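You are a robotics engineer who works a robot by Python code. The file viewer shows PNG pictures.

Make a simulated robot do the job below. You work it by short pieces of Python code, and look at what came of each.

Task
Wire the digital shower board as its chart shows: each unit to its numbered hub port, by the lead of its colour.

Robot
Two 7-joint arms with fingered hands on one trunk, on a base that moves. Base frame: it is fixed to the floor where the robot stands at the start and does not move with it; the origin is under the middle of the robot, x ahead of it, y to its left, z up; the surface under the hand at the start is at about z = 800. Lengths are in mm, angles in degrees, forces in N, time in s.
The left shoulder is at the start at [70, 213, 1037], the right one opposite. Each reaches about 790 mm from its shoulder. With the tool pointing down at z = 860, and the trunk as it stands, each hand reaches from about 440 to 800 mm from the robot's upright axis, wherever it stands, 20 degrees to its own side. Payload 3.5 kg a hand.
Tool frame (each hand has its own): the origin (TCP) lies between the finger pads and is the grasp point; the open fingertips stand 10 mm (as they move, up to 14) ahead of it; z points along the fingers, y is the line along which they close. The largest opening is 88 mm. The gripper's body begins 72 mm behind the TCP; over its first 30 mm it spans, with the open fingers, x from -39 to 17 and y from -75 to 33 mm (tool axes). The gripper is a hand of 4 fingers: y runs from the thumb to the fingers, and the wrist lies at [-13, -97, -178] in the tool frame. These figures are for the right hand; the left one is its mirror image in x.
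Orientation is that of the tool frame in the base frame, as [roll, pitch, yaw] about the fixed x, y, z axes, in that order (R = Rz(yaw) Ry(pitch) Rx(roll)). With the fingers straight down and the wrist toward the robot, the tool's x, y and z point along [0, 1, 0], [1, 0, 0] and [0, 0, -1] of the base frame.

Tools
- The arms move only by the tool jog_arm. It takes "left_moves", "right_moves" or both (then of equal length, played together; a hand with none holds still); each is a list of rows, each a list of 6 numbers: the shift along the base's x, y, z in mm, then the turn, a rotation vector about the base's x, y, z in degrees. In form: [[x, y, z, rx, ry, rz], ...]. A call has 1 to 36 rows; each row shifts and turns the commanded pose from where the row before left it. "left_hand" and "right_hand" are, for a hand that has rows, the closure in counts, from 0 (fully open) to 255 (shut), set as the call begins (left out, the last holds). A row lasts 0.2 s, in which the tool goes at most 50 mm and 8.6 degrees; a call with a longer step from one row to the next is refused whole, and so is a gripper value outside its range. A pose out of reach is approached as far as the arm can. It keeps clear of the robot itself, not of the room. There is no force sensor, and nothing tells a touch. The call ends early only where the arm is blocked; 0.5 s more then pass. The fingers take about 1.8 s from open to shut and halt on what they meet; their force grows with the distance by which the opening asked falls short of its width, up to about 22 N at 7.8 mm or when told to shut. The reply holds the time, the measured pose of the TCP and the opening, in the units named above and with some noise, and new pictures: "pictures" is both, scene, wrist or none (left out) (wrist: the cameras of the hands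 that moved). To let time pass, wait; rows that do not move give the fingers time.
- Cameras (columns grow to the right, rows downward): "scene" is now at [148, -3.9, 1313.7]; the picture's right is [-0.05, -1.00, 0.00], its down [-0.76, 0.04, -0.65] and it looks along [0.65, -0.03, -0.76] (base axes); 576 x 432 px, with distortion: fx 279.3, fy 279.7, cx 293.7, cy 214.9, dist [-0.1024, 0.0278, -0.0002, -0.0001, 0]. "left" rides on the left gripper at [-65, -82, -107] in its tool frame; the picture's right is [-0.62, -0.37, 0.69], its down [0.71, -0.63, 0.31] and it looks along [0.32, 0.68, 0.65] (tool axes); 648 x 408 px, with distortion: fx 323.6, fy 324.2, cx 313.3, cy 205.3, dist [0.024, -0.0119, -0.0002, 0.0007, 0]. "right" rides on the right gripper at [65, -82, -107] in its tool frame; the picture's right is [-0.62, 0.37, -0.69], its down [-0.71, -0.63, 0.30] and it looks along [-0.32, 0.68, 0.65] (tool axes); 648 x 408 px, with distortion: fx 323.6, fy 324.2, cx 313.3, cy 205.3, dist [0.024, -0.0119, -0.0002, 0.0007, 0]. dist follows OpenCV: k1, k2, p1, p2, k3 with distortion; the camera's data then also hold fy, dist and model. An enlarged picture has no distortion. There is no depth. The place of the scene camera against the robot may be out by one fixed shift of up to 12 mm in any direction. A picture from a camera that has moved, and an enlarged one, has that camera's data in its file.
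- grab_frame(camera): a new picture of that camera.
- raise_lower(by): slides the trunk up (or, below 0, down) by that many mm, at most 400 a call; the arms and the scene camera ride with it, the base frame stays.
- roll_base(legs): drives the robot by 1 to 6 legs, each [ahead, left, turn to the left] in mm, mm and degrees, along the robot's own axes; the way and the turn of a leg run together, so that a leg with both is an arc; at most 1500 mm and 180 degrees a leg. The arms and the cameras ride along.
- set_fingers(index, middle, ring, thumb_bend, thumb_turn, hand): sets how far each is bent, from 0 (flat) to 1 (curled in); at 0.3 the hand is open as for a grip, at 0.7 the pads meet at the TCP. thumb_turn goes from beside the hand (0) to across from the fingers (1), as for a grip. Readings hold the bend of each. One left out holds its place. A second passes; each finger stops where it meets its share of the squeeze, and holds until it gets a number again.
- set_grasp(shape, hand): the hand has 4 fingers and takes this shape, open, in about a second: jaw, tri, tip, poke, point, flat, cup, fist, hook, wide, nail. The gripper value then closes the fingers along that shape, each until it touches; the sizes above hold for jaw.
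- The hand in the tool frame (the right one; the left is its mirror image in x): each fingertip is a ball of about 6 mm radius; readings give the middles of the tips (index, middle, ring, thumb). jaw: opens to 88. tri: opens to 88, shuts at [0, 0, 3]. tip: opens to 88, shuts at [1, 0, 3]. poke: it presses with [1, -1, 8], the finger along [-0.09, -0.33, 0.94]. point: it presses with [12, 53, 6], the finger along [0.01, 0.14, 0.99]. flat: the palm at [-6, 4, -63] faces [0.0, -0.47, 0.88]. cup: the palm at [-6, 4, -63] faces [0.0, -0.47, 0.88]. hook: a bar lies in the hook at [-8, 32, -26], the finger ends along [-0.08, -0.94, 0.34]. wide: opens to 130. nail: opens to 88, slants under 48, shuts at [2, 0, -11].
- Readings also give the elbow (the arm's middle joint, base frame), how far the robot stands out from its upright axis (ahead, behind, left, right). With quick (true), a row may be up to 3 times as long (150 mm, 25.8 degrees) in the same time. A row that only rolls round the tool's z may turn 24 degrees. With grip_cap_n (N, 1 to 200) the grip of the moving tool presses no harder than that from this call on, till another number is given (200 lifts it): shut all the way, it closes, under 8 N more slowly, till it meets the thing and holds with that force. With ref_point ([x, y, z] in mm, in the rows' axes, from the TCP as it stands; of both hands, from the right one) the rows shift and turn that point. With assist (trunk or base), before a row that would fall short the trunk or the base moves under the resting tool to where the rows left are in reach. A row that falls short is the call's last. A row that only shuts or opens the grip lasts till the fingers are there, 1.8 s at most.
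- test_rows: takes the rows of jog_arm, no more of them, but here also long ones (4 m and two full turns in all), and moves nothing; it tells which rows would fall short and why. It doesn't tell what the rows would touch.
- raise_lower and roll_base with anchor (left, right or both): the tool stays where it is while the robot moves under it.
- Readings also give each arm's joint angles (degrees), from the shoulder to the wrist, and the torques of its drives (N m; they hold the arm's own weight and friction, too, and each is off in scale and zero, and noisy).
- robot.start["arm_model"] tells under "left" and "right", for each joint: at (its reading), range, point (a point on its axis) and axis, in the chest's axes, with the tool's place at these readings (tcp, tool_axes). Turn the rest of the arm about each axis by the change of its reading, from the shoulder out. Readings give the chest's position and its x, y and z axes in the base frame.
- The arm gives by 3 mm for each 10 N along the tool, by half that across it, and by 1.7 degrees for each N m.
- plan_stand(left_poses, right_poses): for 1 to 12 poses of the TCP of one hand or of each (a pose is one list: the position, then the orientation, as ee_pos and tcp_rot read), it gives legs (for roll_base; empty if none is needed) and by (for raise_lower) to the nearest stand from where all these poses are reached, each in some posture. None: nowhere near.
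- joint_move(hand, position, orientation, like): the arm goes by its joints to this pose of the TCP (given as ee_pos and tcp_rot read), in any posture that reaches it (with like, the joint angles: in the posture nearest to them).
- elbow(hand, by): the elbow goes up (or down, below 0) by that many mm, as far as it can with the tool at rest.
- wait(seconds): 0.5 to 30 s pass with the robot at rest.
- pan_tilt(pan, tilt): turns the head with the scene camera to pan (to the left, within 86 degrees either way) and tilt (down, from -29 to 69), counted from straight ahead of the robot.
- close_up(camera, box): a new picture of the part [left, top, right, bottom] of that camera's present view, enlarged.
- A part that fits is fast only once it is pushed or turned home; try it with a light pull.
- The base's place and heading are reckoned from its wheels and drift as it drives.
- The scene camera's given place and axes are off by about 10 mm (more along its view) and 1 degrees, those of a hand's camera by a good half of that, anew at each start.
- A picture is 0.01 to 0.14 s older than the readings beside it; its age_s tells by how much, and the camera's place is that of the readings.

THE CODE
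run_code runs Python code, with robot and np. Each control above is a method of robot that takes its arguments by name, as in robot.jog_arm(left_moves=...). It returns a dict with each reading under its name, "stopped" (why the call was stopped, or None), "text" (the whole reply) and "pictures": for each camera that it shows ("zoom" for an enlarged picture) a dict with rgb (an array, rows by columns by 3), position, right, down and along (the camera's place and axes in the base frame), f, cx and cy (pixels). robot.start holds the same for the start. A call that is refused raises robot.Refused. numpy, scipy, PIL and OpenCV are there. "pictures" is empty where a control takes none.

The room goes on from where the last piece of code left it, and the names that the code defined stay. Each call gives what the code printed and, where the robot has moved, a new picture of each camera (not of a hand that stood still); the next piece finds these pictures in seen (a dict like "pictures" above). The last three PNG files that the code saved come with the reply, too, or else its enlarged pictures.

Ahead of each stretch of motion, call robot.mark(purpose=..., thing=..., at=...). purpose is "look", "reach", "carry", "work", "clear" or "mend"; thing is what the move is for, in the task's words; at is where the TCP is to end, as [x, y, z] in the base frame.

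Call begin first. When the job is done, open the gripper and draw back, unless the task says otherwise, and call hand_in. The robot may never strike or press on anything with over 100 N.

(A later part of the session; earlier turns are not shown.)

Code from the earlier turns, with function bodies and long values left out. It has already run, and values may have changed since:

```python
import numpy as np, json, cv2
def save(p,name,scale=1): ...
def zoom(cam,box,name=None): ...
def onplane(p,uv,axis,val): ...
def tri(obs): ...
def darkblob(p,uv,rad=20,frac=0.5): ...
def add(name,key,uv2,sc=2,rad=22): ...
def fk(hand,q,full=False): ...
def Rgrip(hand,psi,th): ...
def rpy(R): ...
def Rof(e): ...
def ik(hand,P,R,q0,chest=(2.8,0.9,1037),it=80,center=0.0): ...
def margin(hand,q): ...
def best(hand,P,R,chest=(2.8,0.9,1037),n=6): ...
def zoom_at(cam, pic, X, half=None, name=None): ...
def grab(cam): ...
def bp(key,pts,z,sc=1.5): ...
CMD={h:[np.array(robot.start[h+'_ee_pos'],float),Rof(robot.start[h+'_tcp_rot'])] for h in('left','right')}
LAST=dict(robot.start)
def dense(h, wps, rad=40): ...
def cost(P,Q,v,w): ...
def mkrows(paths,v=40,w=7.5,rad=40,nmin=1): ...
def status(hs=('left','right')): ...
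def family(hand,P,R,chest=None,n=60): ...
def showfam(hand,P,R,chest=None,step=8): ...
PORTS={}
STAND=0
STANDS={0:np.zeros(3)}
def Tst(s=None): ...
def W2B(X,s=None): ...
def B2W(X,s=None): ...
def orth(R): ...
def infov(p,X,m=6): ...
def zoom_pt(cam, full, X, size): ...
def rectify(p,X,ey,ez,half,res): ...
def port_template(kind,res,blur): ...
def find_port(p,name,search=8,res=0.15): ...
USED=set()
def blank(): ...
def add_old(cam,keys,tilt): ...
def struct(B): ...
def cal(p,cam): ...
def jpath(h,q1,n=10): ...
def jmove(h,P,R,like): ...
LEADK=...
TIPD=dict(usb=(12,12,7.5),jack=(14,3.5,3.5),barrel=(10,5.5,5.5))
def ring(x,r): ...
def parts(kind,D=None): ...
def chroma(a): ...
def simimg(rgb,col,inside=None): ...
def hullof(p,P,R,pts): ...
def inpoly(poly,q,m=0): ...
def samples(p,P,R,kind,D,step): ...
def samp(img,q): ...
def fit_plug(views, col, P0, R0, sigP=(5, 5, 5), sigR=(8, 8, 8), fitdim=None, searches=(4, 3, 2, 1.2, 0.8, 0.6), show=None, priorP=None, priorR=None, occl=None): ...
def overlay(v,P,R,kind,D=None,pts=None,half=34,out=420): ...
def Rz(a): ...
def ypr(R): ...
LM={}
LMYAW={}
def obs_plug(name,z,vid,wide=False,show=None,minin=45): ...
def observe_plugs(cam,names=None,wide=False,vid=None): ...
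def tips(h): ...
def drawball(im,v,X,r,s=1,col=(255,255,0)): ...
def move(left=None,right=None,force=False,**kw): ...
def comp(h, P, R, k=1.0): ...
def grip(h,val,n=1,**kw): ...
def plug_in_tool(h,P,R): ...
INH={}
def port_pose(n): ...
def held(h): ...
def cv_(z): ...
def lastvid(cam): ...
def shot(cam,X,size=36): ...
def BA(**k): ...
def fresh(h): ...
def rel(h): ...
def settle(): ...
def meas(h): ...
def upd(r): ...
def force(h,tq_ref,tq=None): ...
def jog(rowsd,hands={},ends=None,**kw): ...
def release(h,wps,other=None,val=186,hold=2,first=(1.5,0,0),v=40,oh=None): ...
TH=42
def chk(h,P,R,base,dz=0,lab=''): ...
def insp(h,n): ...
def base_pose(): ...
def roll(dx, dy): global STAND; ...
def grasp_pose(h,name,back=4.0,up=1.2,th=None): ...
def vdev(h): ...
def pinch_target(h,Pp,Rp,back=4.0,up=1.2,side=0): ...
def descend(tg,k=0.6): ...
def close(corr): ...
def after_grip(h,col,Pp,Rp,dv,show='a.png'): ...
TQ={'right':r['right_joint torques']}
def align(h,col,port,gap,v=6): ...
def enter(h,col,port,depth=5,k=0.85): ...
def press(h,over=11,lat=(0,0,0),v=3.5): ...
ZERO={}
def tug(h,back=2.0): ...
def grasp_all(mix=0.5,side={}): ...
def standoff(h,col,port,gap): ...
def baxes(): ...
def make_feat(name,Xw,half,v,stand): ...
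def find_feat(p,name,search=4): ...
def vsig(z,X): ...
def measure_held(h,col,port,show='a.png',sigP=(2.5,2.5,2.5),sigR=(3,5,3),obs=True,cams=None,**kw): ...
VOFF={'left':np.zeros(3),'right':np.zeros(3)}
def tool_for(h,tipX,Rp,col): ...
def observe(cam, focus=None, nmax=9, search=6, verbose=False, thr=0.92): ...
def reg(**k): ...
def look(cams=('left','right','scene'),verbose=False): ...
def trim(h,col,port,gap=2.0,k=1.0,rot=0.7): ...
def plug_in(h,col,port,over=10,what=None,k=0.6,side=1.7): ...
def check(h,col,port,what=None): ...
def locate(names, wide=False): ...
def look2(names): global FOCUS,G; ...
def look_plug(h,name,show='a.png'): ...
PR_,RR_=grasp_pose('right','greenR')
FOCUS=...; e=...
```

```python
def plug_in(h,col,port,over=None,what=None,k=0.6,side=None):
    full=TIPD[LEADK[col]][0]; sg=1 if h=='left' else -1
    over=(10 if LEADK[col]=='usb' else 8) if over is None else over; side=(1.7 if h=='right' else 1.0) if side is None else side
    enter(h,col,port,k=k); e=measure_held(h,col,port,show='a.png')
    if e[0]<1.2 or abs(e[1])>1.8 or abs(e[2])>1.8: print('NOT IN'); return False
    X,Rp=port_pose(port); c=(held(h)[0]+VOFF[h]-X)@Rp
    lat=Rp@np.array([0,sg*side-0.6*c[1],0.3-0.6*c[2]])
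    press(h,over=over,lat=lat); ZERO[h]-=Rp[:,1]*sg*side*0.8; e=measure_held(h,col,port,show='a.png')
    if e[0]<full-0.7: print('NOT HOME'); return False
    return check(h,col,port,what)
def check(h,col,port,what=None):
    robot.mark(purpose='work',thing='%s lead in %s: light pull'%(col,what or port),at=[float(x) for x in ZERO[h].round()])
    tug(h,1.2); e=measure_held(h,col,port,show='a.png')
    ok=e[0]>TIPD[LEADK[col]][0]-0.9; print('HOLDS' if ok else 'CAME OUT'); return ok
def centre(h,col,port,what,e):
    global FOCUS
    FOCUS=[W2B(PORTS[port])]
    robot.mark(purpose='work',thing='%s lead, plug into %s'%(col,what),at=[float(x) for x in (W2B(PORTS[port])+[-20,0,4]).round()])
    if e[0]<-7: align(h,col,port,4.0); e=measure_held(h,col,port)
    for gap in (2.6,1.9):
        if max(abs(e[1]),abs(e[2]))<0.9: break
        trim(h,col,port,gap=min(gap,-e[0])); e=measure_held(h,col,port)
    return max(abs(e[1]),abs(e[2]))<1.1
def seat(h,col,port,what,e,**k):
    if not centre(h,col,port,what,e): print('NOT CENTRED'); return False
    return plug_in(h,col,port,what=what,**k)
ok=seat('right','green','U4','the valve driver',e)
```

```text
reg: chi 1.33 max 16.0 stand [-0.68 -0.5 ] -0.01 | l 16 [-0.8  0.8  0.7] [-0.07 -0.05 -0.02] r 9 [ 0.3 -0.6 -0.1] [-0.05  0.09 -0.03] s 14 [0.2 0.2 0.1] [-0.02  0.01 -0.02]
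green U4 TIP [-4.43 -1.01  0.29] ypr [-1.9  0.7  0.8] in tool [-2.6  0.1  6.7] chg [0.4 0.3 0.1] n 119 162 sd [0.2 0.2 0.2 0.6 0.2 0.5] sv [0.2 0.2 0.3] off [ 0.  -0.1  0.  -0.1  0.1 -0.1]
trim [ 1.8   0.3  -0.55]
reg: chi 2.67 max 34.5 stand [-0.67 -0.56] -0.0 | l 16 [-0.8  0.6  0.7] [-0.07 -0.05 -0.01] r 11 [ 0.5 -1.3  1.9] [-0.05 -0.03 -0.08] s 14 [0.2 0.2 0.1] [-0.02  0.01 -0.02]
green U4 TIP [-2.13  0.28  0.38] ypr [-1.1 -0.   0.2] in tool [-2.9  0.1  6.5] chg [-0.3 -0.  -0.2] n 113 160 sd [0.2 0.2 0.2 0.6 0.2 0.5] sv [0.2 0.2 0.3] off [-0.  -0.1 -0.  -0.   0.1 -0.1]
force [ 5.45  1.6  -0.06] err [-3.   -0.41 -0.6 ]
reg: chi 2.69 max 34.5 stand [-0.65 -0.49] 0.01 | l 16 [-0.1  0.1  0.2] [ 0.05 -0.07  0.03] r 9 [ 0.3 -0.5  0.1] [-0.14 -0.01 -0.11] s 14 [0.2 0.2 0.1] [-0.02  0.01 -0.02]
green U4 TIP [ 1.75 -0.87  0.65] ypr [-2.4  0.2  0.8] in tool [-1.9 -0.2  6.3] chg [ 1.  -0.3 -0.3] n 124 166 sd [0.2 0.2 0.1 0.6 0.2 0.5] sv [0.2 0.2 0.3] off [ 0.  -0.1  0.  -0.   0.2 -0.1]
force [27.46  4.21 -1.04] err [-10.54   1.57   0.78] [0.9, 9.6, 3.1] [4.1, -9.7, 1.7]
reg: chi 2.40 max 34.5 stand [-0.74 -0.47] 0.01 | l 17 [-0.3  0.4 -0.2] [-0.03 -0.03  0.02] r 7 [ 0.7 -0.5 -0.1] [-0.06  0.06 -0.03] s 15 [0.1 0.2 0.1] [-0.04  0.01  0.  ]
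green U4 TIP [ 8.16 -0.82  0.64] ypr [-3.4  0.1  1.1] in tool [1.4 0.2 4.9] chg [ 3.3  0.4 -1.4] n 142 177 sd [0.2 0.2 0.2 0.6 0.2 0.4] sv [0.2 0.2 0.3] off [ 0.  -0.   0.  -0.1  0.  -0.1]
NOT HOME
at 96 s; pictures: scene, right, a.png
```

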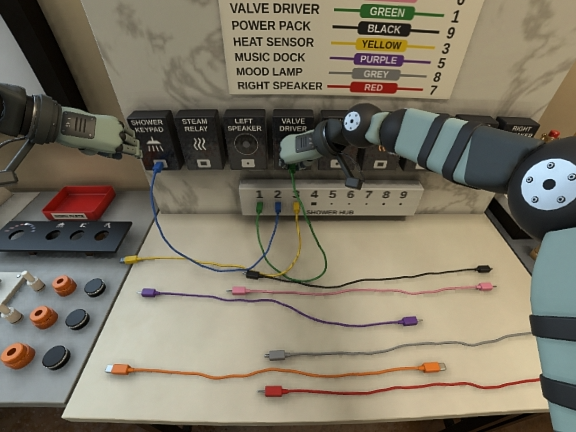

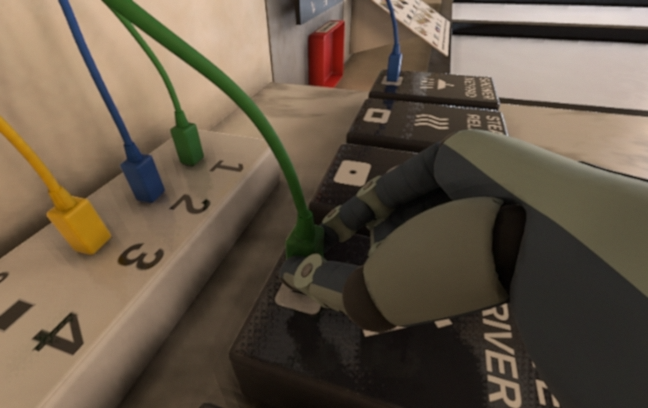

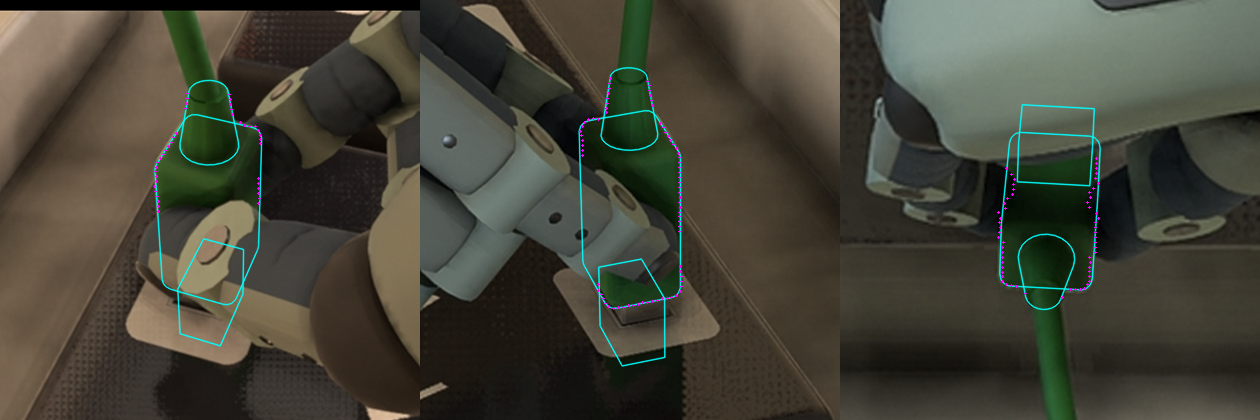

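```python
def press(h,over=11,lat=(0,0,0),v=3.5,yaw=0):
    ax=port_pose('H5')[1][:,0]; P=ZERO[h]+ax*over+lat; ZERO[h]=ZERO[h]+lat
    r=move(**{h:[(P,Rz(yaw)@CMD[h][1])]},v=v,quiet=True); print('force',force(h,TQ[h]),'err',meas(h)[0]-CMD[h][0],LAST[h+'_fingertips'][0],LAST[h+'_fingertips'][3]); return r
press('right',over=12,lat=np.array([0,-1.8,0]),v=2,yaw=2)
e=measure_held('right','green','U4')
if e[0]>11.1:
    ZERO['right']+=[0,1.3,0]; ok=check('right','green','U4','the valve driver')
```

```text
force [26.68  3.19 -1.59] err [-11.14   1.31   0.48] [0.9, 9.6, 3.1] [5.6, -9.9, 2.1]
reg: chi 2.40 max 34.5 stand [-0.93 -0.49] 0.01 | l 18 [-0.3  0.3 -0.2] [-0.03 -0.02  0.02] r 7 [1.3 0.2 0.6] [-0.12 -0.01 -0.15] s 14 [0.1 0.3 0.3] [-0.04  0.03 -0.01]
green U4 TIP [8.1  0.07 0.85] ypr [-2.1 -0.8  2.2] in tool [3.5 0.6 3.9] chg [ 2.1  0.4 -1. ] n 146 180 sd [0.2 0.2 0.2 0.8 0.2 0.5] sv [0.2 0.2 0.3] off [ 0.  -0.   0.  -0.1 -0.  -0.1]
at 96 s; pictures: scene, a.png
```

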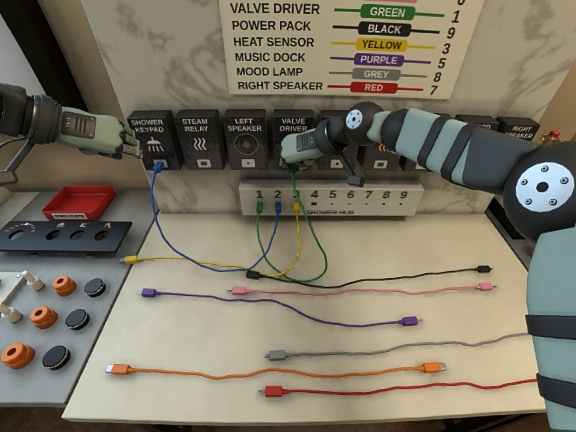

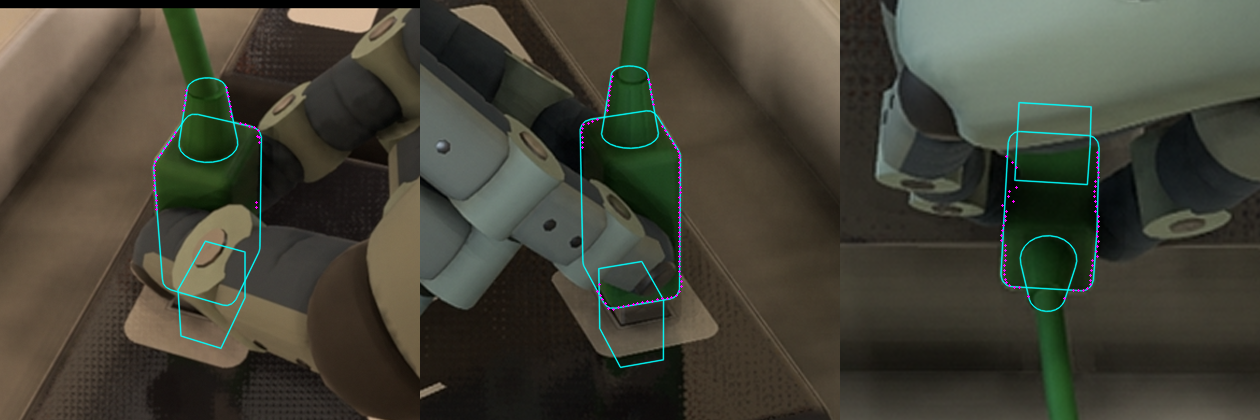

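```python
press('right',over=12,lat=np.array([0,-2.6,0.3]),v=1.3)
e=measure_held('right','green','U4')
z=shot('left',W2B(PORTS['U4'])+[-20,0,30],70); save(z,'b.png')
```

```text
force [25.16  0.63 -1.53] err [-8.1  3.6  1.1] [1.3, 10.7, 2.8] [5.6, -9.9, 2.1]
reg: chi 0.54 max 1.4 stand [-0.9  -0.56] 0.02 | l 17 [-0.3  0.2 -0.2] [-0.04  0.01  0.02] r 7 [-0.8 -0.3 -0.1] [-0.14  0.09  0.05] s 14 [0.1 0.3 0.2] [-0.04  0.02 -0.01]
green U4 TIP [ 8.27 -0.34  0.86] ypr [-2.3 -0.8  2.1] in tool [4.3 1.1 3.6] chg [ 0.7  0.4 -0.3] n 145 180 sd [0.2 0.2 0.2 0.7 0.2 0.4] sv [0.2 0.2 0.3] off [ 0.1 -0.1  0.1 -0.   0.2 -0. ]
at 97 s; pictures: scene, a.png, b.png
```

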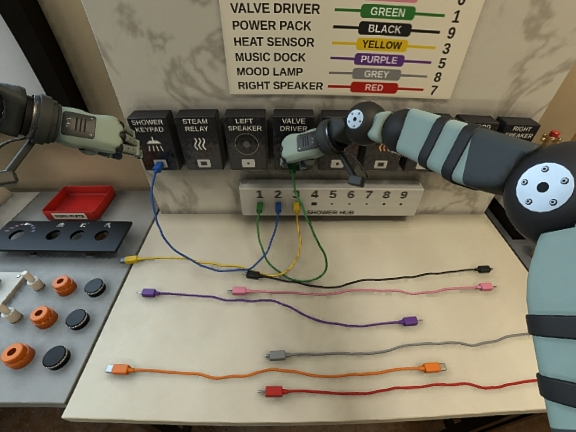

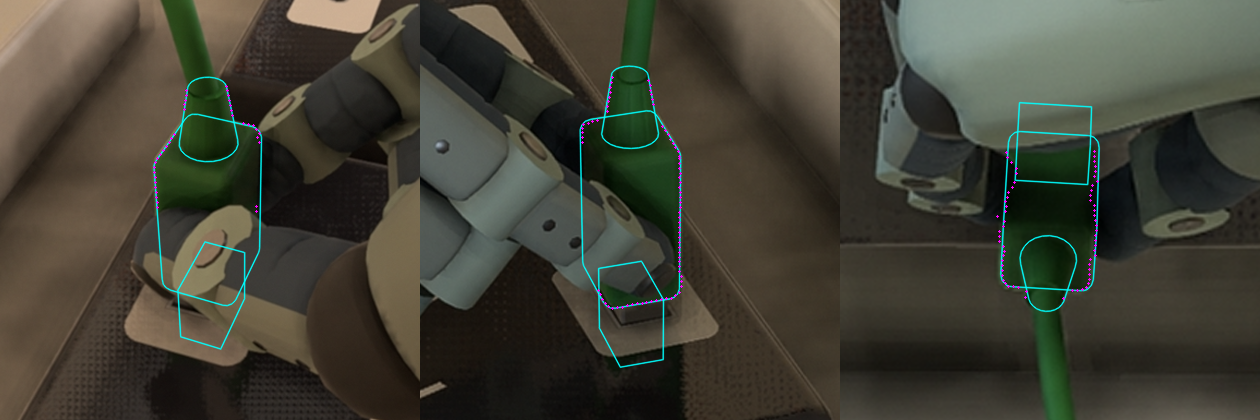

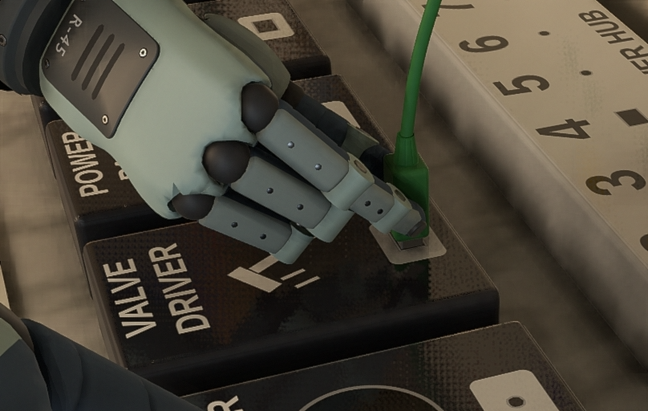

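```python
press('right',over=12,lat=np.array([0,-4,0.5]),v=2)
e=measure_held('right','green','U4'); print(LAST['right_ee_pos'],CMD['right'][0],LAST['right_joint torques'],TQ['right'])
```

```text
force [23.81 -3.13 -1.74] err [-7.95  5.55  0.43] [1.3, 12.0, 4.3] [6.1, -7.5, 0.8]
reg: chi 0.54 max 1.4 stand [-0.91 -0.76] 0.01 | l 12 [ 0.2  0.4 -1. ] [-0.07 -0.04  0.15] r 9 [-0.6  0.2  0. ] [-0.06  0.13 -0.  ] s 14 [-0.   0.  -0.1] [-0.03 -0.01 -0.01]
green U4 TIP [ 8.45 -0.16  1.  ] ypr [-1.7 -0.7  2.2] in tool [4.3 2.4 3.5] chg [-0.   1.3 -0.1] n 135 178 sd [0.2 0.2 0.2 0.9 0.2 0.5] sv [0.2 0.2 0.3] off [ 0.  -0.1  0.1 -0.   0.1 -0.1]
[698.3, 98.6, 995.5] [705.65  91.38 994.78] [16.39, 4.1, -1.26, -14.01, 2.32, 3.97, -0.56] [15.77, 0.77, 3.22, -7.57, -1.05, 0.7, 0.06]
at 98 s; pictures: scene, a.png
```

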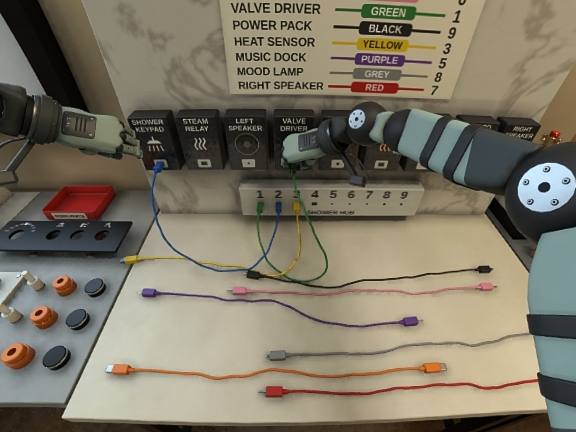

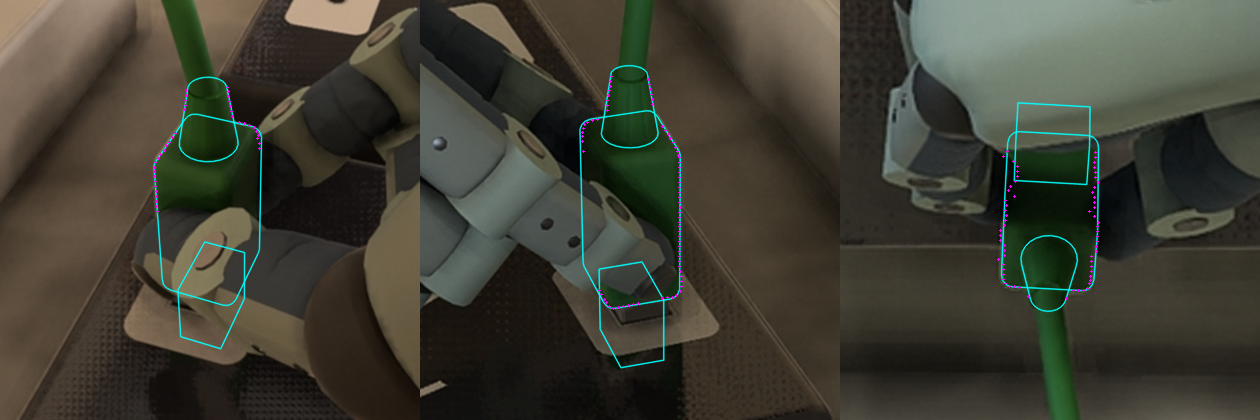

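```python
robot.mark(purpose='mend',thing='green lead, plug caught in the valve driver',at=[694,100,993])
ZERO['right']+=[0,8.3,-1.6]
r=move(right=[(ZERO['right']+[-0.5,0,0],Rz(-1)@CMD['right'][1])],v=5,quiet=True); print(force('right',TQ['right']),LAST['right_fingertips'],LAST['right_ee_pos'],CMD['right'][0])
e=measure_held('right','green','U4')
z=shot('left',W2B(PORTS['U4'])+[-8,0,0],22); save(z,'b.png')
```

```text
[-6.48 -1.47 -2.43] [[0.7, 12.0, 4.2], [-6.9, -1.6, -49.4], [-21.4, -2.9, -54.7], [2.7, -9.0, 1.9]] [694.5, 97.4, 994.0] [693.15  99.71 993.18]
reg: chi 2.06 max 34.0 stand [-0.88 -0.86] -0.01 | l 16 [-1.  -1.5 -0.5] [ 0.02 -0.05 -0.02] r 9 [0.5 1.1 0.9] [-0.09 -0.01 -0.  ] s 14 [-0.   0.1  0.3] [-0.03  0.02 -0.04]
green U4 TIP [ 9.03 -0.75  0.63] ypr [-2.4 -1.6  0.6] in tool [0.8 1.4 4.9] chg [-3.5 -0.9  1.4] n 143 169 sd [0.2 0.2 0.2 0.7 0.2 0.4] sv [0.2 0.2 0.3] off [ 0.  -0.1  0.  -0.   0.1 -0.1]
at 100 s; pictures: scene, right, a.png, b.png
```

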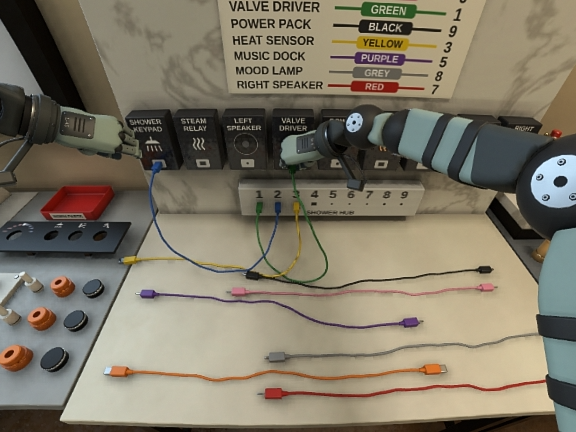

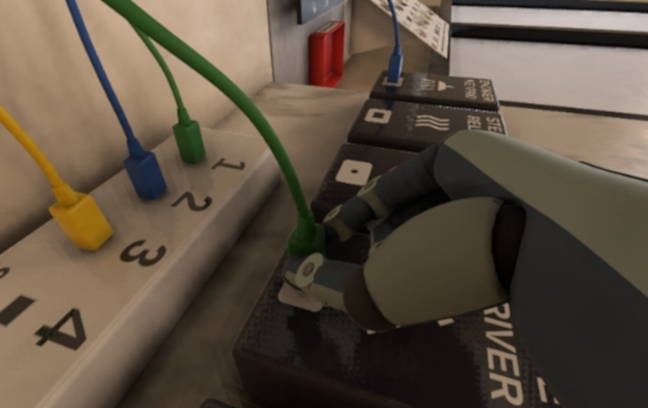

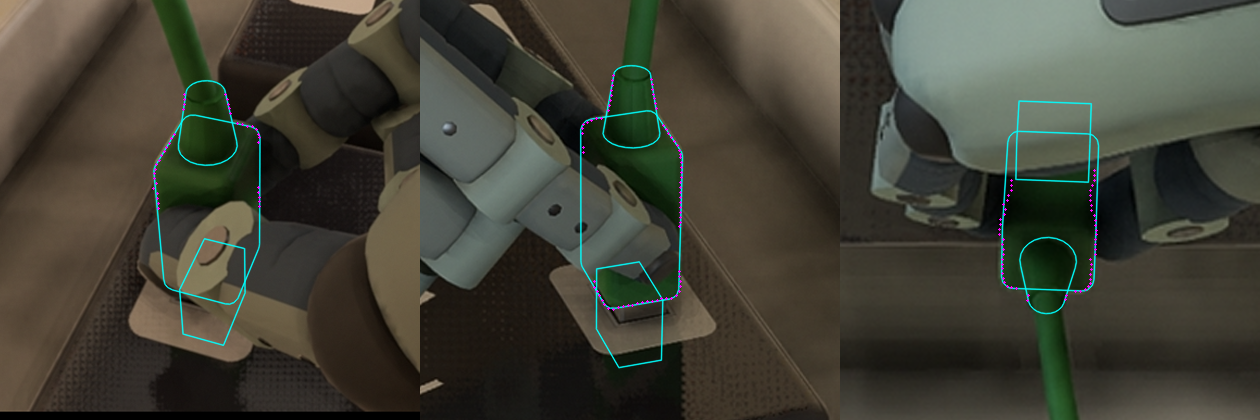

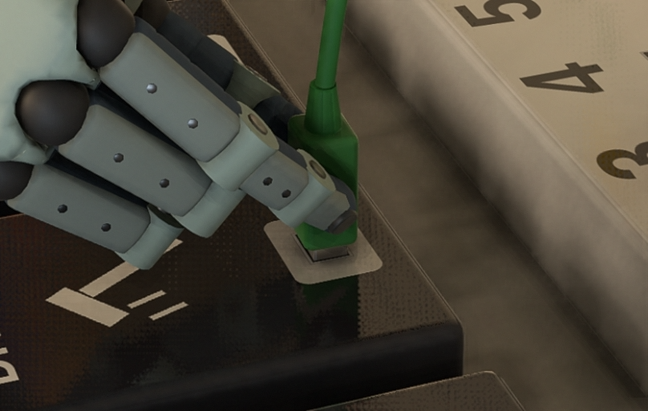

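```python
def seated_pose(h,col):
    P,R=held(h); return P+VOFF[h],R
Pp,Rpl=seated_pose('right','green'); X,Rp=port_pose('U4'); print((Pp-X)@Rp)
Rh=Rz(6)@Rgrip('right',ypr(Rp)[0],TH); pin=Pp+Rp[:,0]*(-20.5)+[0,0.8,-0.3]
Pt=pin-Rh@np.array([0,-0.5,3.0]); off=np.array([1.0,0.3,0.5]) # usual command offset of this arm here
print(Pt,CMD['right'][0])
keep=[CMD['right'][0].copy(),CMD['right'][1]]; CMD['right'][0]=CMD['right'][0]+[1.5,0,0]
rows,end=mkrows({'right':[(Pt+off,Rh)]},v=8); CMD['right']=keep
r=jog({'right':[[1.5,0,0,0,0,0],[0]*6]+rows['right']},{'right':186},end)
print(meas('right')[0]-Pt,LAST['right_fingertips'])
INH['right']=plug_in_tool('right',Pp-VOFF['right'],Rpl)
e=measure_held('right','green','U4')
```

```text
[-16.69   0.31  -0.1 ]
[673.97 100.47 991.13] [693.15  99.71 993.18]
[ 0.87 -0.75 -0.67] [[0.0, 18.4, 2.3], [-7.9, -4.3, -40.0], [-20.4, -5.6, -46.9], [-0.3, -18.0, 1.8]]
reg: chi 2.35 max 34.0 stand [-0.65 -0.86] -0.02 | l 16 [-0.1  0.8 -0.6] [ 0.09 -0.09  0.06] r 8 [-0.5 -0.9  0.3] [-0.15 -0.    0.05] s 14 [ 0.1 -0.1 -0.2] [-0.02 -0.02 -0.01]
green U4 TIP [ 9.25 -1.47 -0.14] ypr [-3.5 -1.3  2.2] in tool [-15.5  -2.1  16.6] chg [-1.2  1.7  1.1] n 104 118 sd [0.2 0.3 0.2 0.5 0.3 0.7] sv [0.2 0.2 0.3] off [-0.  0.  0. -0. -0. -0.]
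at 101 s; pictures: scene, right, a.png
```

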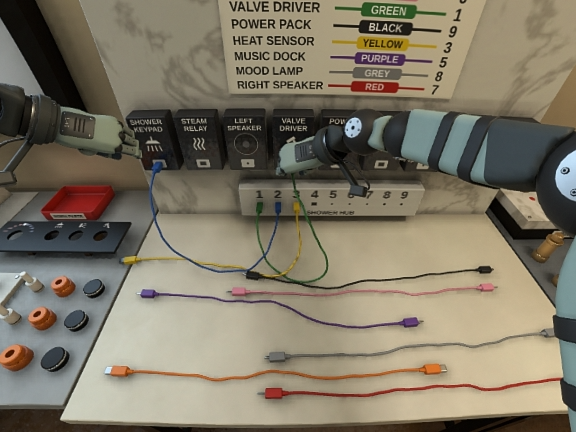

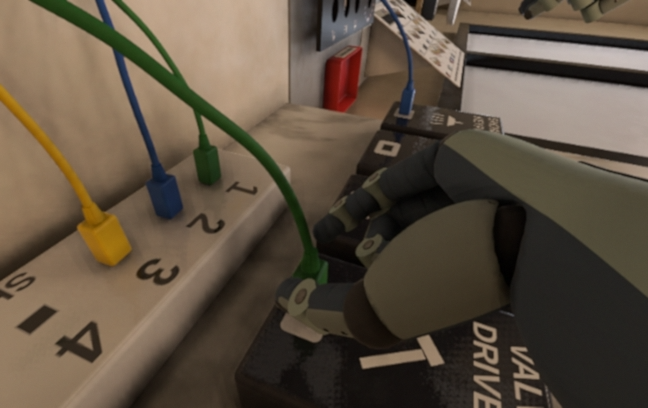

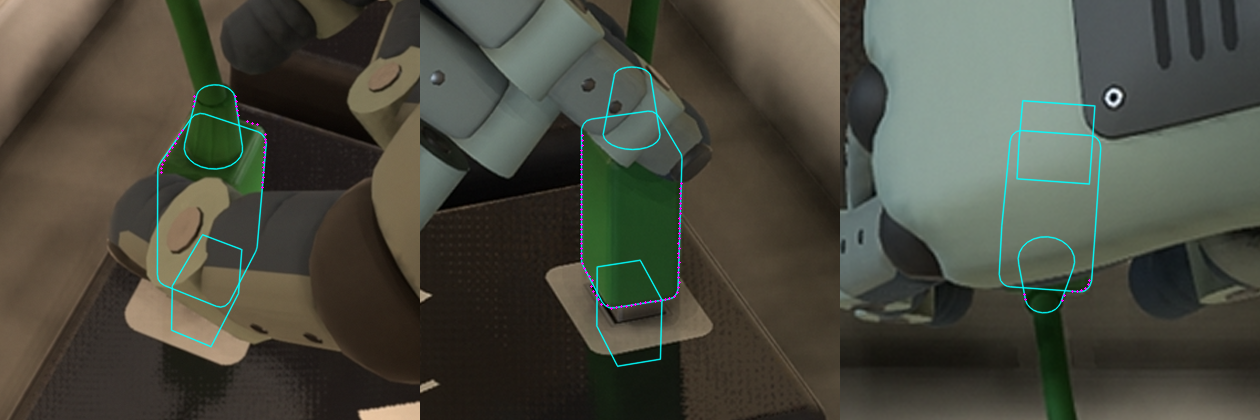

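```python
close({'right':np.array([0,1.0,0.3])}); TQ['right']=LAST['right_joint torques']
e=measure_held('right','green','U4',show='b.png')
r=move(right=[(CMD['right'][0]+[12,-2.0,0],None)],v=3.5,quiet=True); print(force('right',TQ['right']),LAST['right_fingertips'],meas('right')[0]-CMD['right'][0])
Pp,Rpl=port_pose('U4'); INH['right']=plug_in_tool('right',Pp+[-15,0,0]-VOFF['right'],Rpl)
e=measure_held('right','green','U4')
```

```text
right closed 6.3 [1.3, 8.9, 3.5] [0.0, -12.4, 3.0]
reg: chi 2.80 max 34.0 stand [-0.81 -0.98] -0.04 | l 16 [-0.1  0.6 -0.6] [ 0.09 -0.09  0.05] r 8 [ 0.7 -0.4 -0.1] [-0.12 -0.04 -0.09] s 14 [ 0.1 -0.1 -0.2] [-0.03 -0.02 -0.03]
green U4 TIP [8.53 0.14 0.28] ypr [-0.9 -1.9  2.5] in tool [-15.   -3.   16.5] chg [ 0.5 -0.9 -0.1] n 109 127 sd [0.2 0.2 0.2 0.4 0.2 0.4] sv [0.2 0.2 0.3] off [-0.1 -0.1 -0.1  0.   0.  -0. ]
[18.62  3.14 -1.38] [[1.1, 5.7, 3.5], [-6.8, -1.9, -48.8], [-21.6, -3.7, -55.2], [4.3, -7.0, 2.4]] [-7.51 -0.28  0.68]
reg: chi 3.13 max 34.0 stand [-0.81 -0.91] -0.04 | l 16 [-0.1  0.   0. ] [-0.08  0.02 -0.06] r 9 [ 0.2 -0.   0.4] [-0.12  0.03 -0.03] s 15 [0.  0.1 0.2] [-0.02  0.01 -0.04]
green U4 TIP [11.68  0.42  0.13] ypr [ 0.2 -1.4  3.1] in tool [-11.9  -2.3  16. ] chg [-0.4 -0.1  1.7] n 116 132 sd [0.2 0.2 0.2 0.5 0.2 0.5] sv [0.2 0.2 0.3] off [-0.   0.  -0.1 -0.  -0.1  0. ]
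at 104 s; pictures: scene, right, b.png, a.png
```

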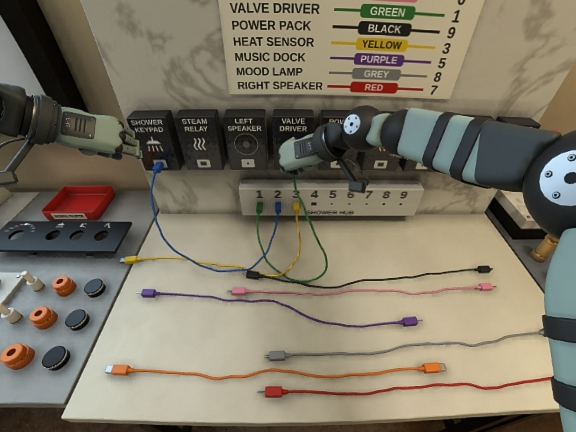

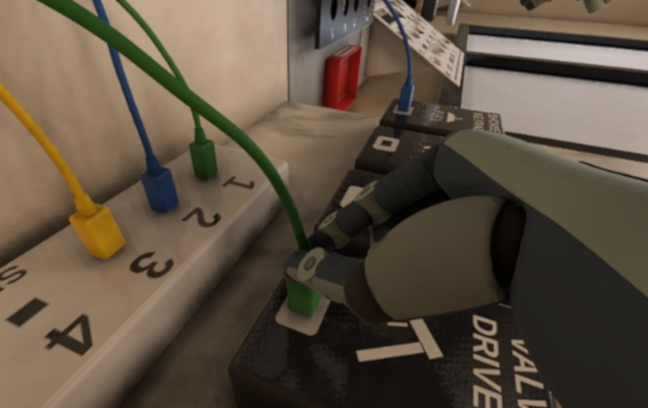

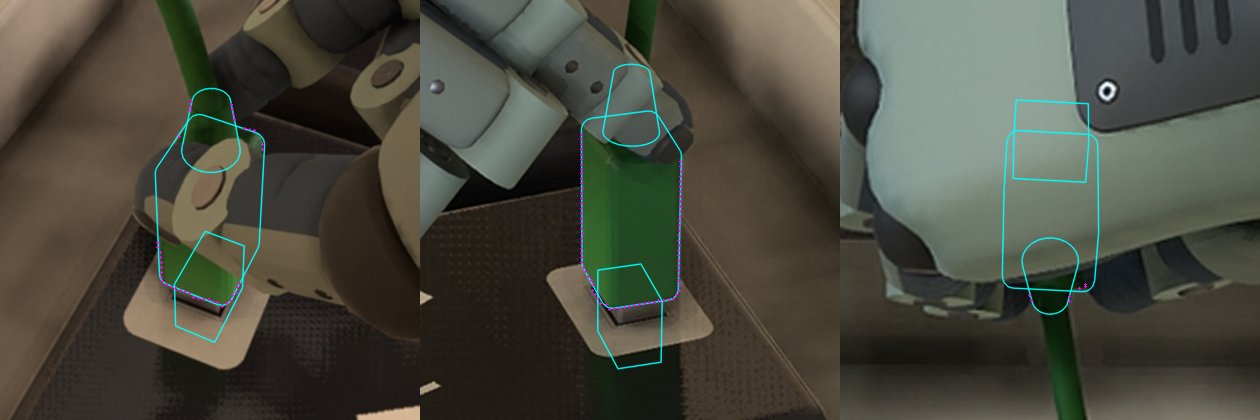

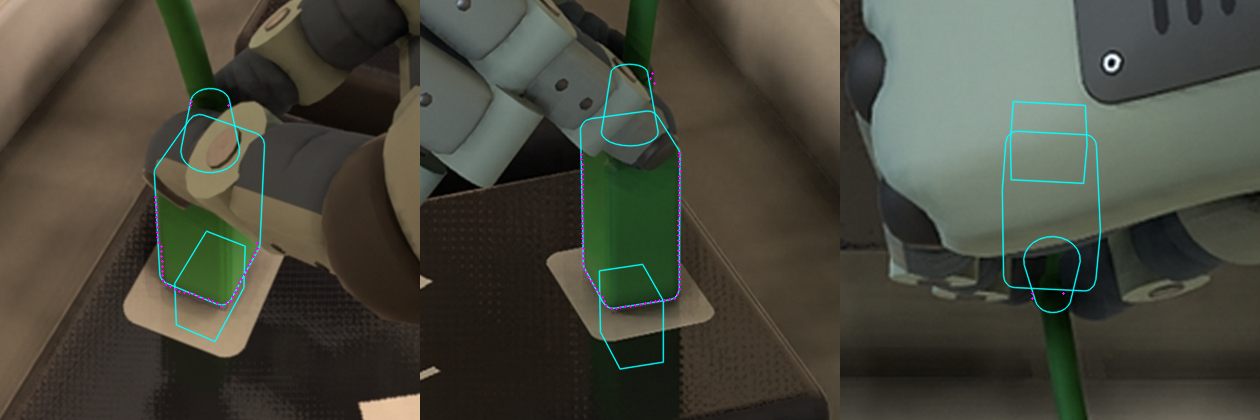

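```python
robot.mark(purpose='work',thing='green lead in the valve driver: light pull',at=[677,100,992])
r=move(right=[(CMD['right'][0]+[-11.5,1.3,0],None)],v=5,quiet=True); print(force('right',TQ['right']),LAST['right_fingertips'],meas('right')[0]-CMD['right'][0])
Pp,Rpl=port_pose('U4'); INH['right']=plug_in_tool('right',Pp+[-14,0,0]-VOFF['right'],Rpl)
e=measure_held('right','green','U4')
locate(['pinkL','pinkR','blackR'])
a=zoom('scene',[200,230,380,330]); save(a,'b.png',1.5)
```

```text
[-9.17 -1.57 -1.08] [[1.1, 5.7, 3.5], [-6.8, -1.9, -48.8], [-21.6, -3.7, -55.2], [1.6, -7.2, 1.6]] [ 1.9  -1.09  0.63]
reg: chi 2.85 max 25.9 stand [-0.82 -0.8 ] -0.02 | l 16 [0.1 0.1 0.7] [ 0.03 -0.05  0.  ] r 8 [ 0.3 -0.5 -0.7] [-0.09  0.12 -0.08] s 14 [-0.  -0.  -0.2] [-0.03 -0.03 -0.01]
green U4 TIP [11.61  0.14  0.22] ypr [ 0.1 -2.5  2.9] in tool [-13.6  -2.6  16.8] chg [-0.   0.7 -0.3] n 115 132 sd [0.2 0.2 0.2 0.4 0.2 0.6] sv [0.2 0.2 0.3] off [ 0.  -0.   0.  -0.   0.1 -0. ]
pinkL ok 119 moved [ 0.13 -0.07] yaw 90.2
pinkR ok 115 moved [ 0.17 -0.09] yaw -90.1
blackR ok 112 moved [0.18 3.19] yaw -89.1
at 105 s; pictures: scene, left, a.png, c.png, b.png
```

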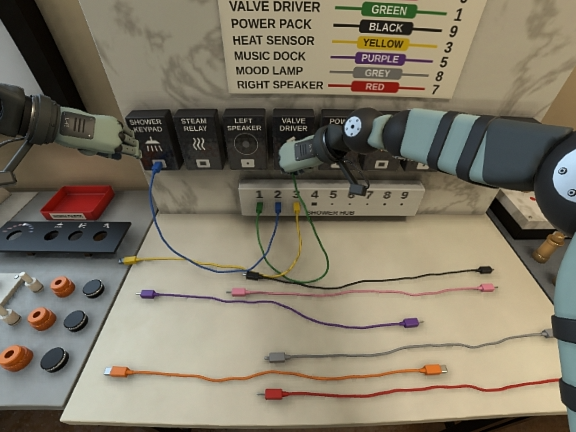

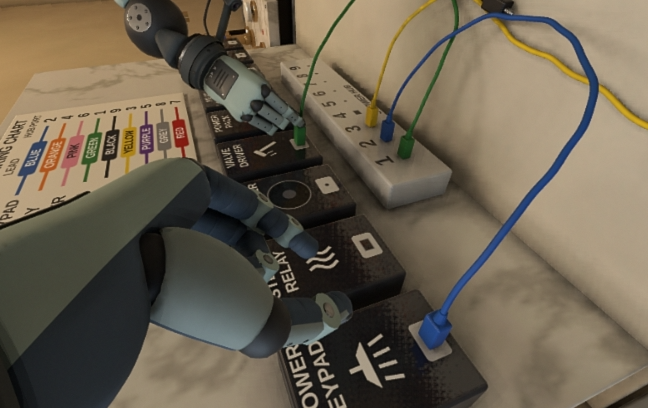

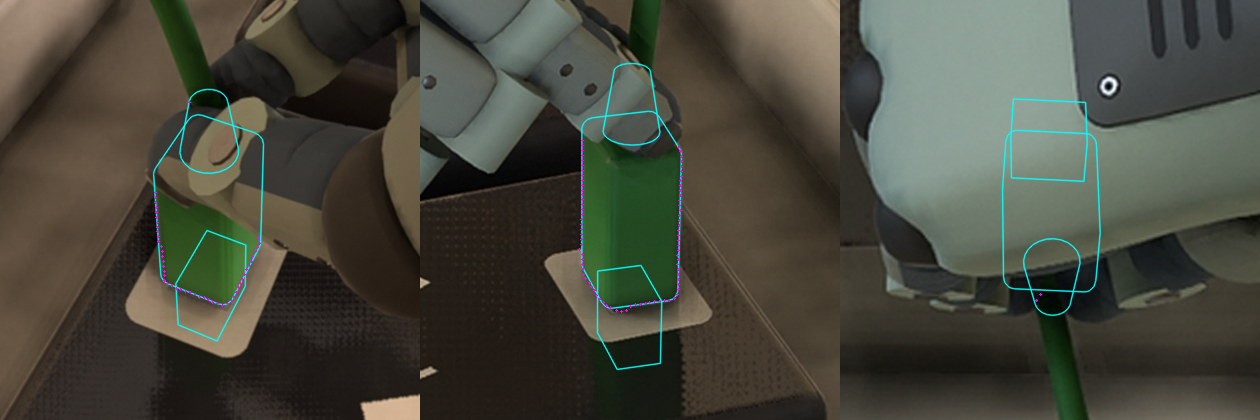

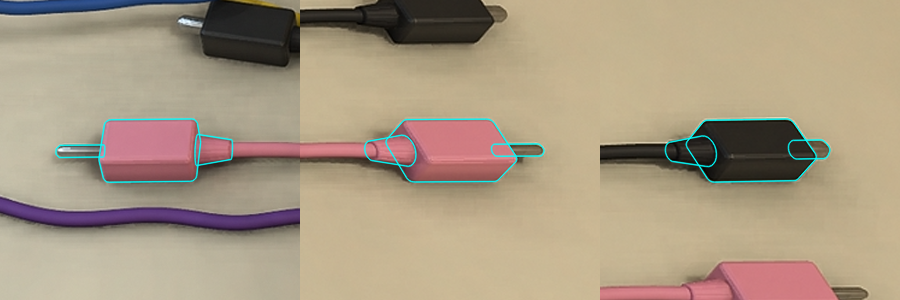

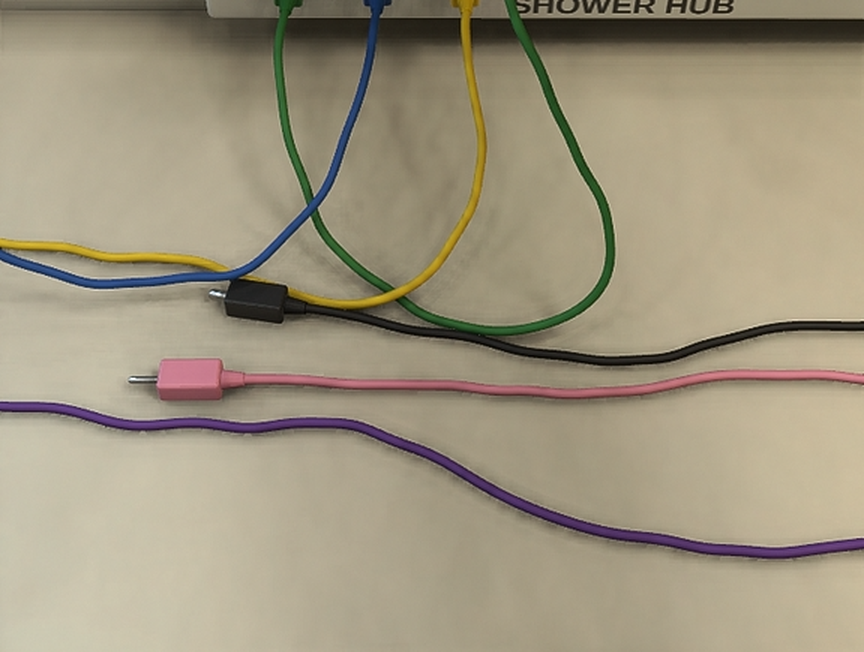

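```python
PL_,RL_=grasp_pose('left','pinkL'); PR_,RR_=grasp_pose('right','pinkR'); print(PL_,PR_)
R=CMD['right'][1]
Rw=[([560,-120,1010],Rgrip('right',-35,TH)),(PR_+[0,0,80],RR_),(PR_+[0,0,28],RR_)]
Lw=[([490,300,1010],Rgrip('left',55,TH)),(PL_+[-10,0,90],RL_),(PL_+[0,0,28],RL_)]
move(left=Lw+[(PL_,RL_)],right=[(CMD['right'][0]-R[:,2]*32,None)]+Rw+[(PR_,RR_)],test=True)
for base in((20,103),(20,40),(10,0)):
    chk('left',PL_,RL_,base,lab='pL');chk('right',PR_,RR_,base,lab='pR');chk('left',*insp('left','U3'),base,lab='U3');chk('right',*insp('right','H6'),base,lab='H6')
blank()
```

```text
[503.04 208.1  809.42] [ 501.4  -331.45  809.45]
17 rows: every row is in reach
left fingertips at the last pose, as now bent (base frame): [[519.0, 211.0, 807.0], [498.0, 187.0, 844.0], [496.0, 193.0, 859.0], [482.0, 210.0, 808.0]]
right fingertips at the last pose, as now bent (base frame): [[507.0, -333.0, 806.0], [498.0, -304.0, 850.0], [496.0, -311.0, 864.0], [494.0, -331.0, 806.0]]
pL left (20, 103) 0 [(2, [124, -21, 41, 101, 75, 1, 6], [325, 191, 1169])]
pR right (20, 103) 0 [(25, [136, 30, 6, 119, 44, 37, -34], [290, -254, 1203])]
U3 left (20, 103) 0 [(45, [125, 23, 45, 70, 9, -29, -116], [330, 412, 1183])]
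H6 right (20, 103) 0 [(51, [116, 28, 37, 73, -3, -22, -121], [342, -235, 1132])]
pL left (20, 40) 0 [(10, [126, -13, 36, 111, 71, 8, 8], [333, 168, 1185])]
pR right (20, 40) 0 [(22, [132, 17, 13, 122, 53, 33, -15], [320, -252, 1208])]
U3 left (20, 40) 0 [(43, [127, 29, 41, 69, 6, -34, -119], [317, 379, 1181])]
H6 right (20, 40) 0 [(45, [114, 22, 41, 73, 0, -17, -118], [356, -266, 1133])]
pL left (10, 0) 0 [(15, [126, -7, 32, 113, 69, 13, 4], [329, 159, 1189])]
pR right (10, 0) 0 [(24, [130, 9, 17, 120, 57, 28, -9], [322, -253, 1205])]
U3 left (10, 0) 0 [(45, [125, 30, 37, 63, 3, -40, -119], [308, 346, 1172])]
H6 right (10, 0) 0 [(39, [112, 16, 43, 68, 2, -16, -115], [357, -275, 1126])]
at 105 s; pictures: scene, z.png
```

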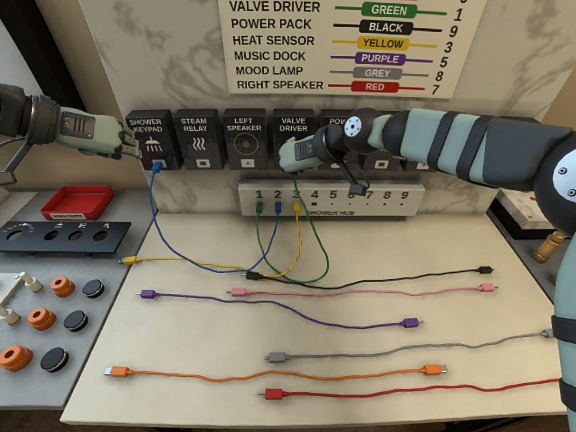

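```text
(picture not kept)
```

```python
def roll(dx,dy):
    global STAND
    b0=base_pose(); a=np.radians(b0[2]); leg=[float(dx*np.cos(a)+dy*np.sin(a)),float(-dx*np.sin(a)+dy*np.cos(a)),0]
    r=upd(robot.roll_base(legs=[leg])); b1=base_pose(); Rr=Rz(b1[2]-b0[2])
    for h in CMD: CMD[h]=[Rr@(CMD[h][0]-[b0[0],b0[1],0])+[b1[0],b1[1],0],Rr@CMD[h][1]]
    STANDS[STAND+1]=STANDS[STAND].copy(); STAND+=1
    print('base',b1,r['stopped'])
    observe('scene',focus=[[714,0,930]],search=13,nmax=14,verbose=True); reg(); return r
robot.mark(purpose='clear',thing='green lead, plug in the valve driver',at=[590,20,1050])
r=release('right',[([590,20,1050],Rgrip('right',-15,TH))],first=(2.5,0,0)); USED.add('U4')
robot.mark(purpose='reach',thing='pink lead, both plugs',at=[501,-331,809])
roll(-10,-95)
locate(['pinkL','pinkR'])
PL_,RL_=grasp_pose('left','pinkL'); PR_,RR_=grasp_pose('right','pinkR')
Rw=[(PR_+[0,20,100],RR_),(PR_+[0,0,28],RR_)]
Lw=[([490,250,1000],Rgrip('left',60,TH)),(PL_+[-8,0,90],RL_),(PL_+[0,0,28],RL_)]
r=move(left=Lw,right=Rw,rad=25)
look2({'left':'pinkL','right':'pinkR'})
```

```text
right P [ 588.65   20.54 1048.96] err [-1.35  0.54 -1.04] rot err [0.45 0.17 0.33] open 24.5 q [162.7, 8.7, 16.5, 105.7, -8.5, -9.8, -77.1] elbow [203.6, -147.1, 1309.4]
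t 107.3 base [20.7, 102.9, 0.1] chest [22.1, 104.7, 1038.4] stopped None
base [ 7.9  3.5 -0.1] None
view 133 scene H5 H4 H6 d4 d6 H7 t1 t2 d7 t0 t3 U5 i5 d8 d9 d2 d1 H8 H9 n5 i4 n4 U3 i3 n3 U2 U9
reg: chi 0.38 max 1.0 stand [-0.66  0.32] 0.01 | s 27 [-0.  -0.   0.1] [ 0.01  0.01 -0.  ]
pinkL ok 121 moved [-0.14  0.24] yaw 90.4
pinkR ok 91 moved [-0.02  0.03] yaw -90.3
left P [501.44 213.08 840.26] err [-1.49  3.75  2.84] rot err [-0.02  0.61 -0.02] open 23.4 q [131.4, -5.6, 34.7, 115.2, 69.5, 9.5, 1.9] elbow [314.9, 172.7, 1214.0]
right P [ 503.21 -323.68  836.66] err [ 1.42  6.75 -0.79] rot err [ 0.01 -0.49  0.6 ] open 24.6 q [138.3, -8.6, 2.0, 122.8, 36.0, 21.0, -3.9] elbow [294.6, -161.1, 1236.4]
t 113.2 base [7.8, 3.5, -0.1] chest [11.8, 5.0, 1037.1] stopped None
reg: chi 0.36 max 1.0 stand [-1.15 -0.46] -0.04 | l 2 [0.7 0.1 0.1] [-0.09  0.01 -0.02] r 1 [ 0.1  0.3 -0.1] [-0.02  0.02  0.06] s 28 [-0.4 -0.3  0.2] [ 0.01  0.03 -0.03]
pinkL d [0.58 0.03 0.22] yaw [90.19 -0.03 -0.17] n 78 83 off [-0.11 -0.01]
pinkR d [ 0.6  -0.32  0.28] yaw [-89.89   0.36   0.16] n 59 60 off [0.12 0.01]
at 113 s; pictures: scene, right, left, c.png, a.png, b.png
```

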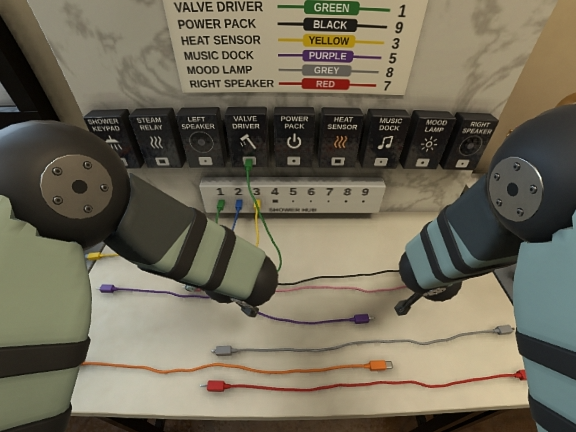

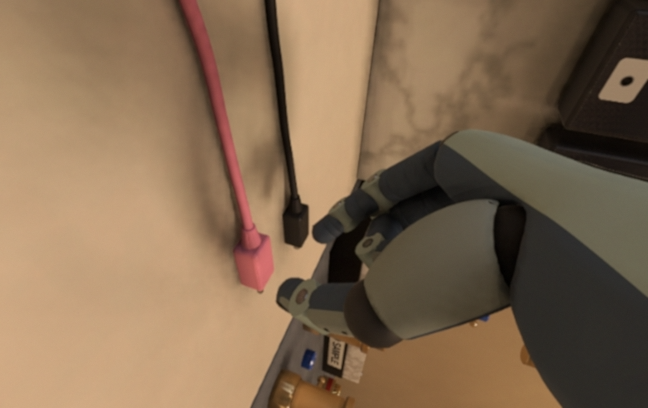

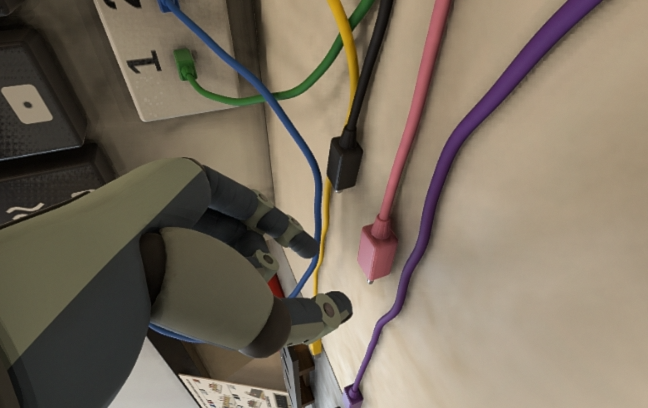

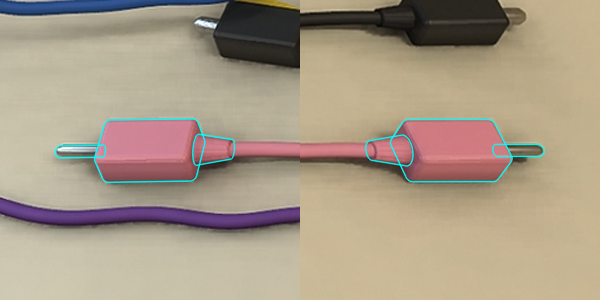

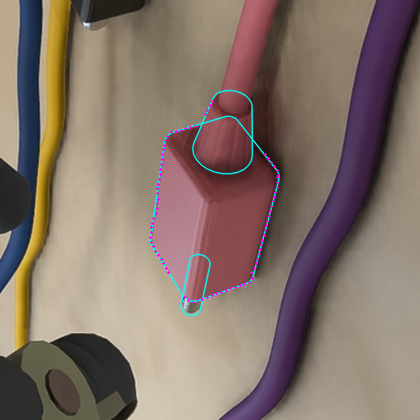

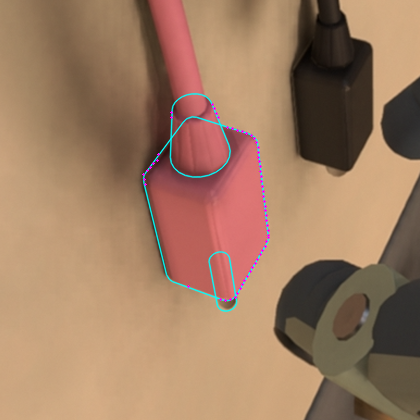

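```python
def rebase(hs=('left','right')):
    for h in hs:
        P,R=meas(h); CMD[h]=[P+([0,0,1.0] if h=='right' else [0,0,0]),CMD[h][1]]
rebase()
if grasp_all(side={'left':-1.0}):
    VOFF['right']=np.zeros(3); VOFF['left']=np.zeros(3)
    P1,R1=standoff('right','pink','H6',12); P2,R2=standoff('left','pink','U3',30); print(P1,P2)
    Rw=[(CMD['right'][0]+[-10,15,90],None),([530,-170,980],Rgrip('right',-35,TH)),(P1+[-45,-8,35],R1),(P1,R1)]
    Lw=[(CMD['left'][0]+[-15,0,90],None),([500,210,1040],Rgrip('left',40,TH)),(P2+[-40,0,15],R2),(P2,R2)]
    move(left=Lw,right=Rw,test=True)
```

```text
left off target [0.41 0.12 0.11]
right off target [ 0.72 -1.37 -0.4 ]
left closed 2.1 [-0.3, 8.4, 4.6] [3.2, -15.1, 3.8]
right closed 12.0 [1.8, 8.5, 2.9] [-0.6, -13.0, 1.5]
left in tool: before [ 2.03 -0.62  7.07] fit [ 2.67 -2.37  8.07] ypr [87.61  0.78  0.06] 38 41
right in tool: before [-1.47  0.4   6.45] fit [-2.17 -1.64  7.62] ypr [-88.92   0.66  -1.07] 30 37
[665.89 -43.83 875.45] [648.04 196.94 993.42]
17 rows: every row is in reach
left fingertips at the last pose, as now bent (base frame): [[651.0, 190.0, 987.0], [625.0, 200.0, 1025.0], [630.0, 204.0, 1040.0], [651.0, 214.0, 991.0]]
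right fingertips at the last pose, as now bent (base frame): [[667.0, -35.0, 873.0], [644.0, -49.0, 909.0], [650.0, -52.0, 924.0], [667.0, -58.0, 873.0]]
at 115 s; pictures: scene, right, left, a.png, b.png
```

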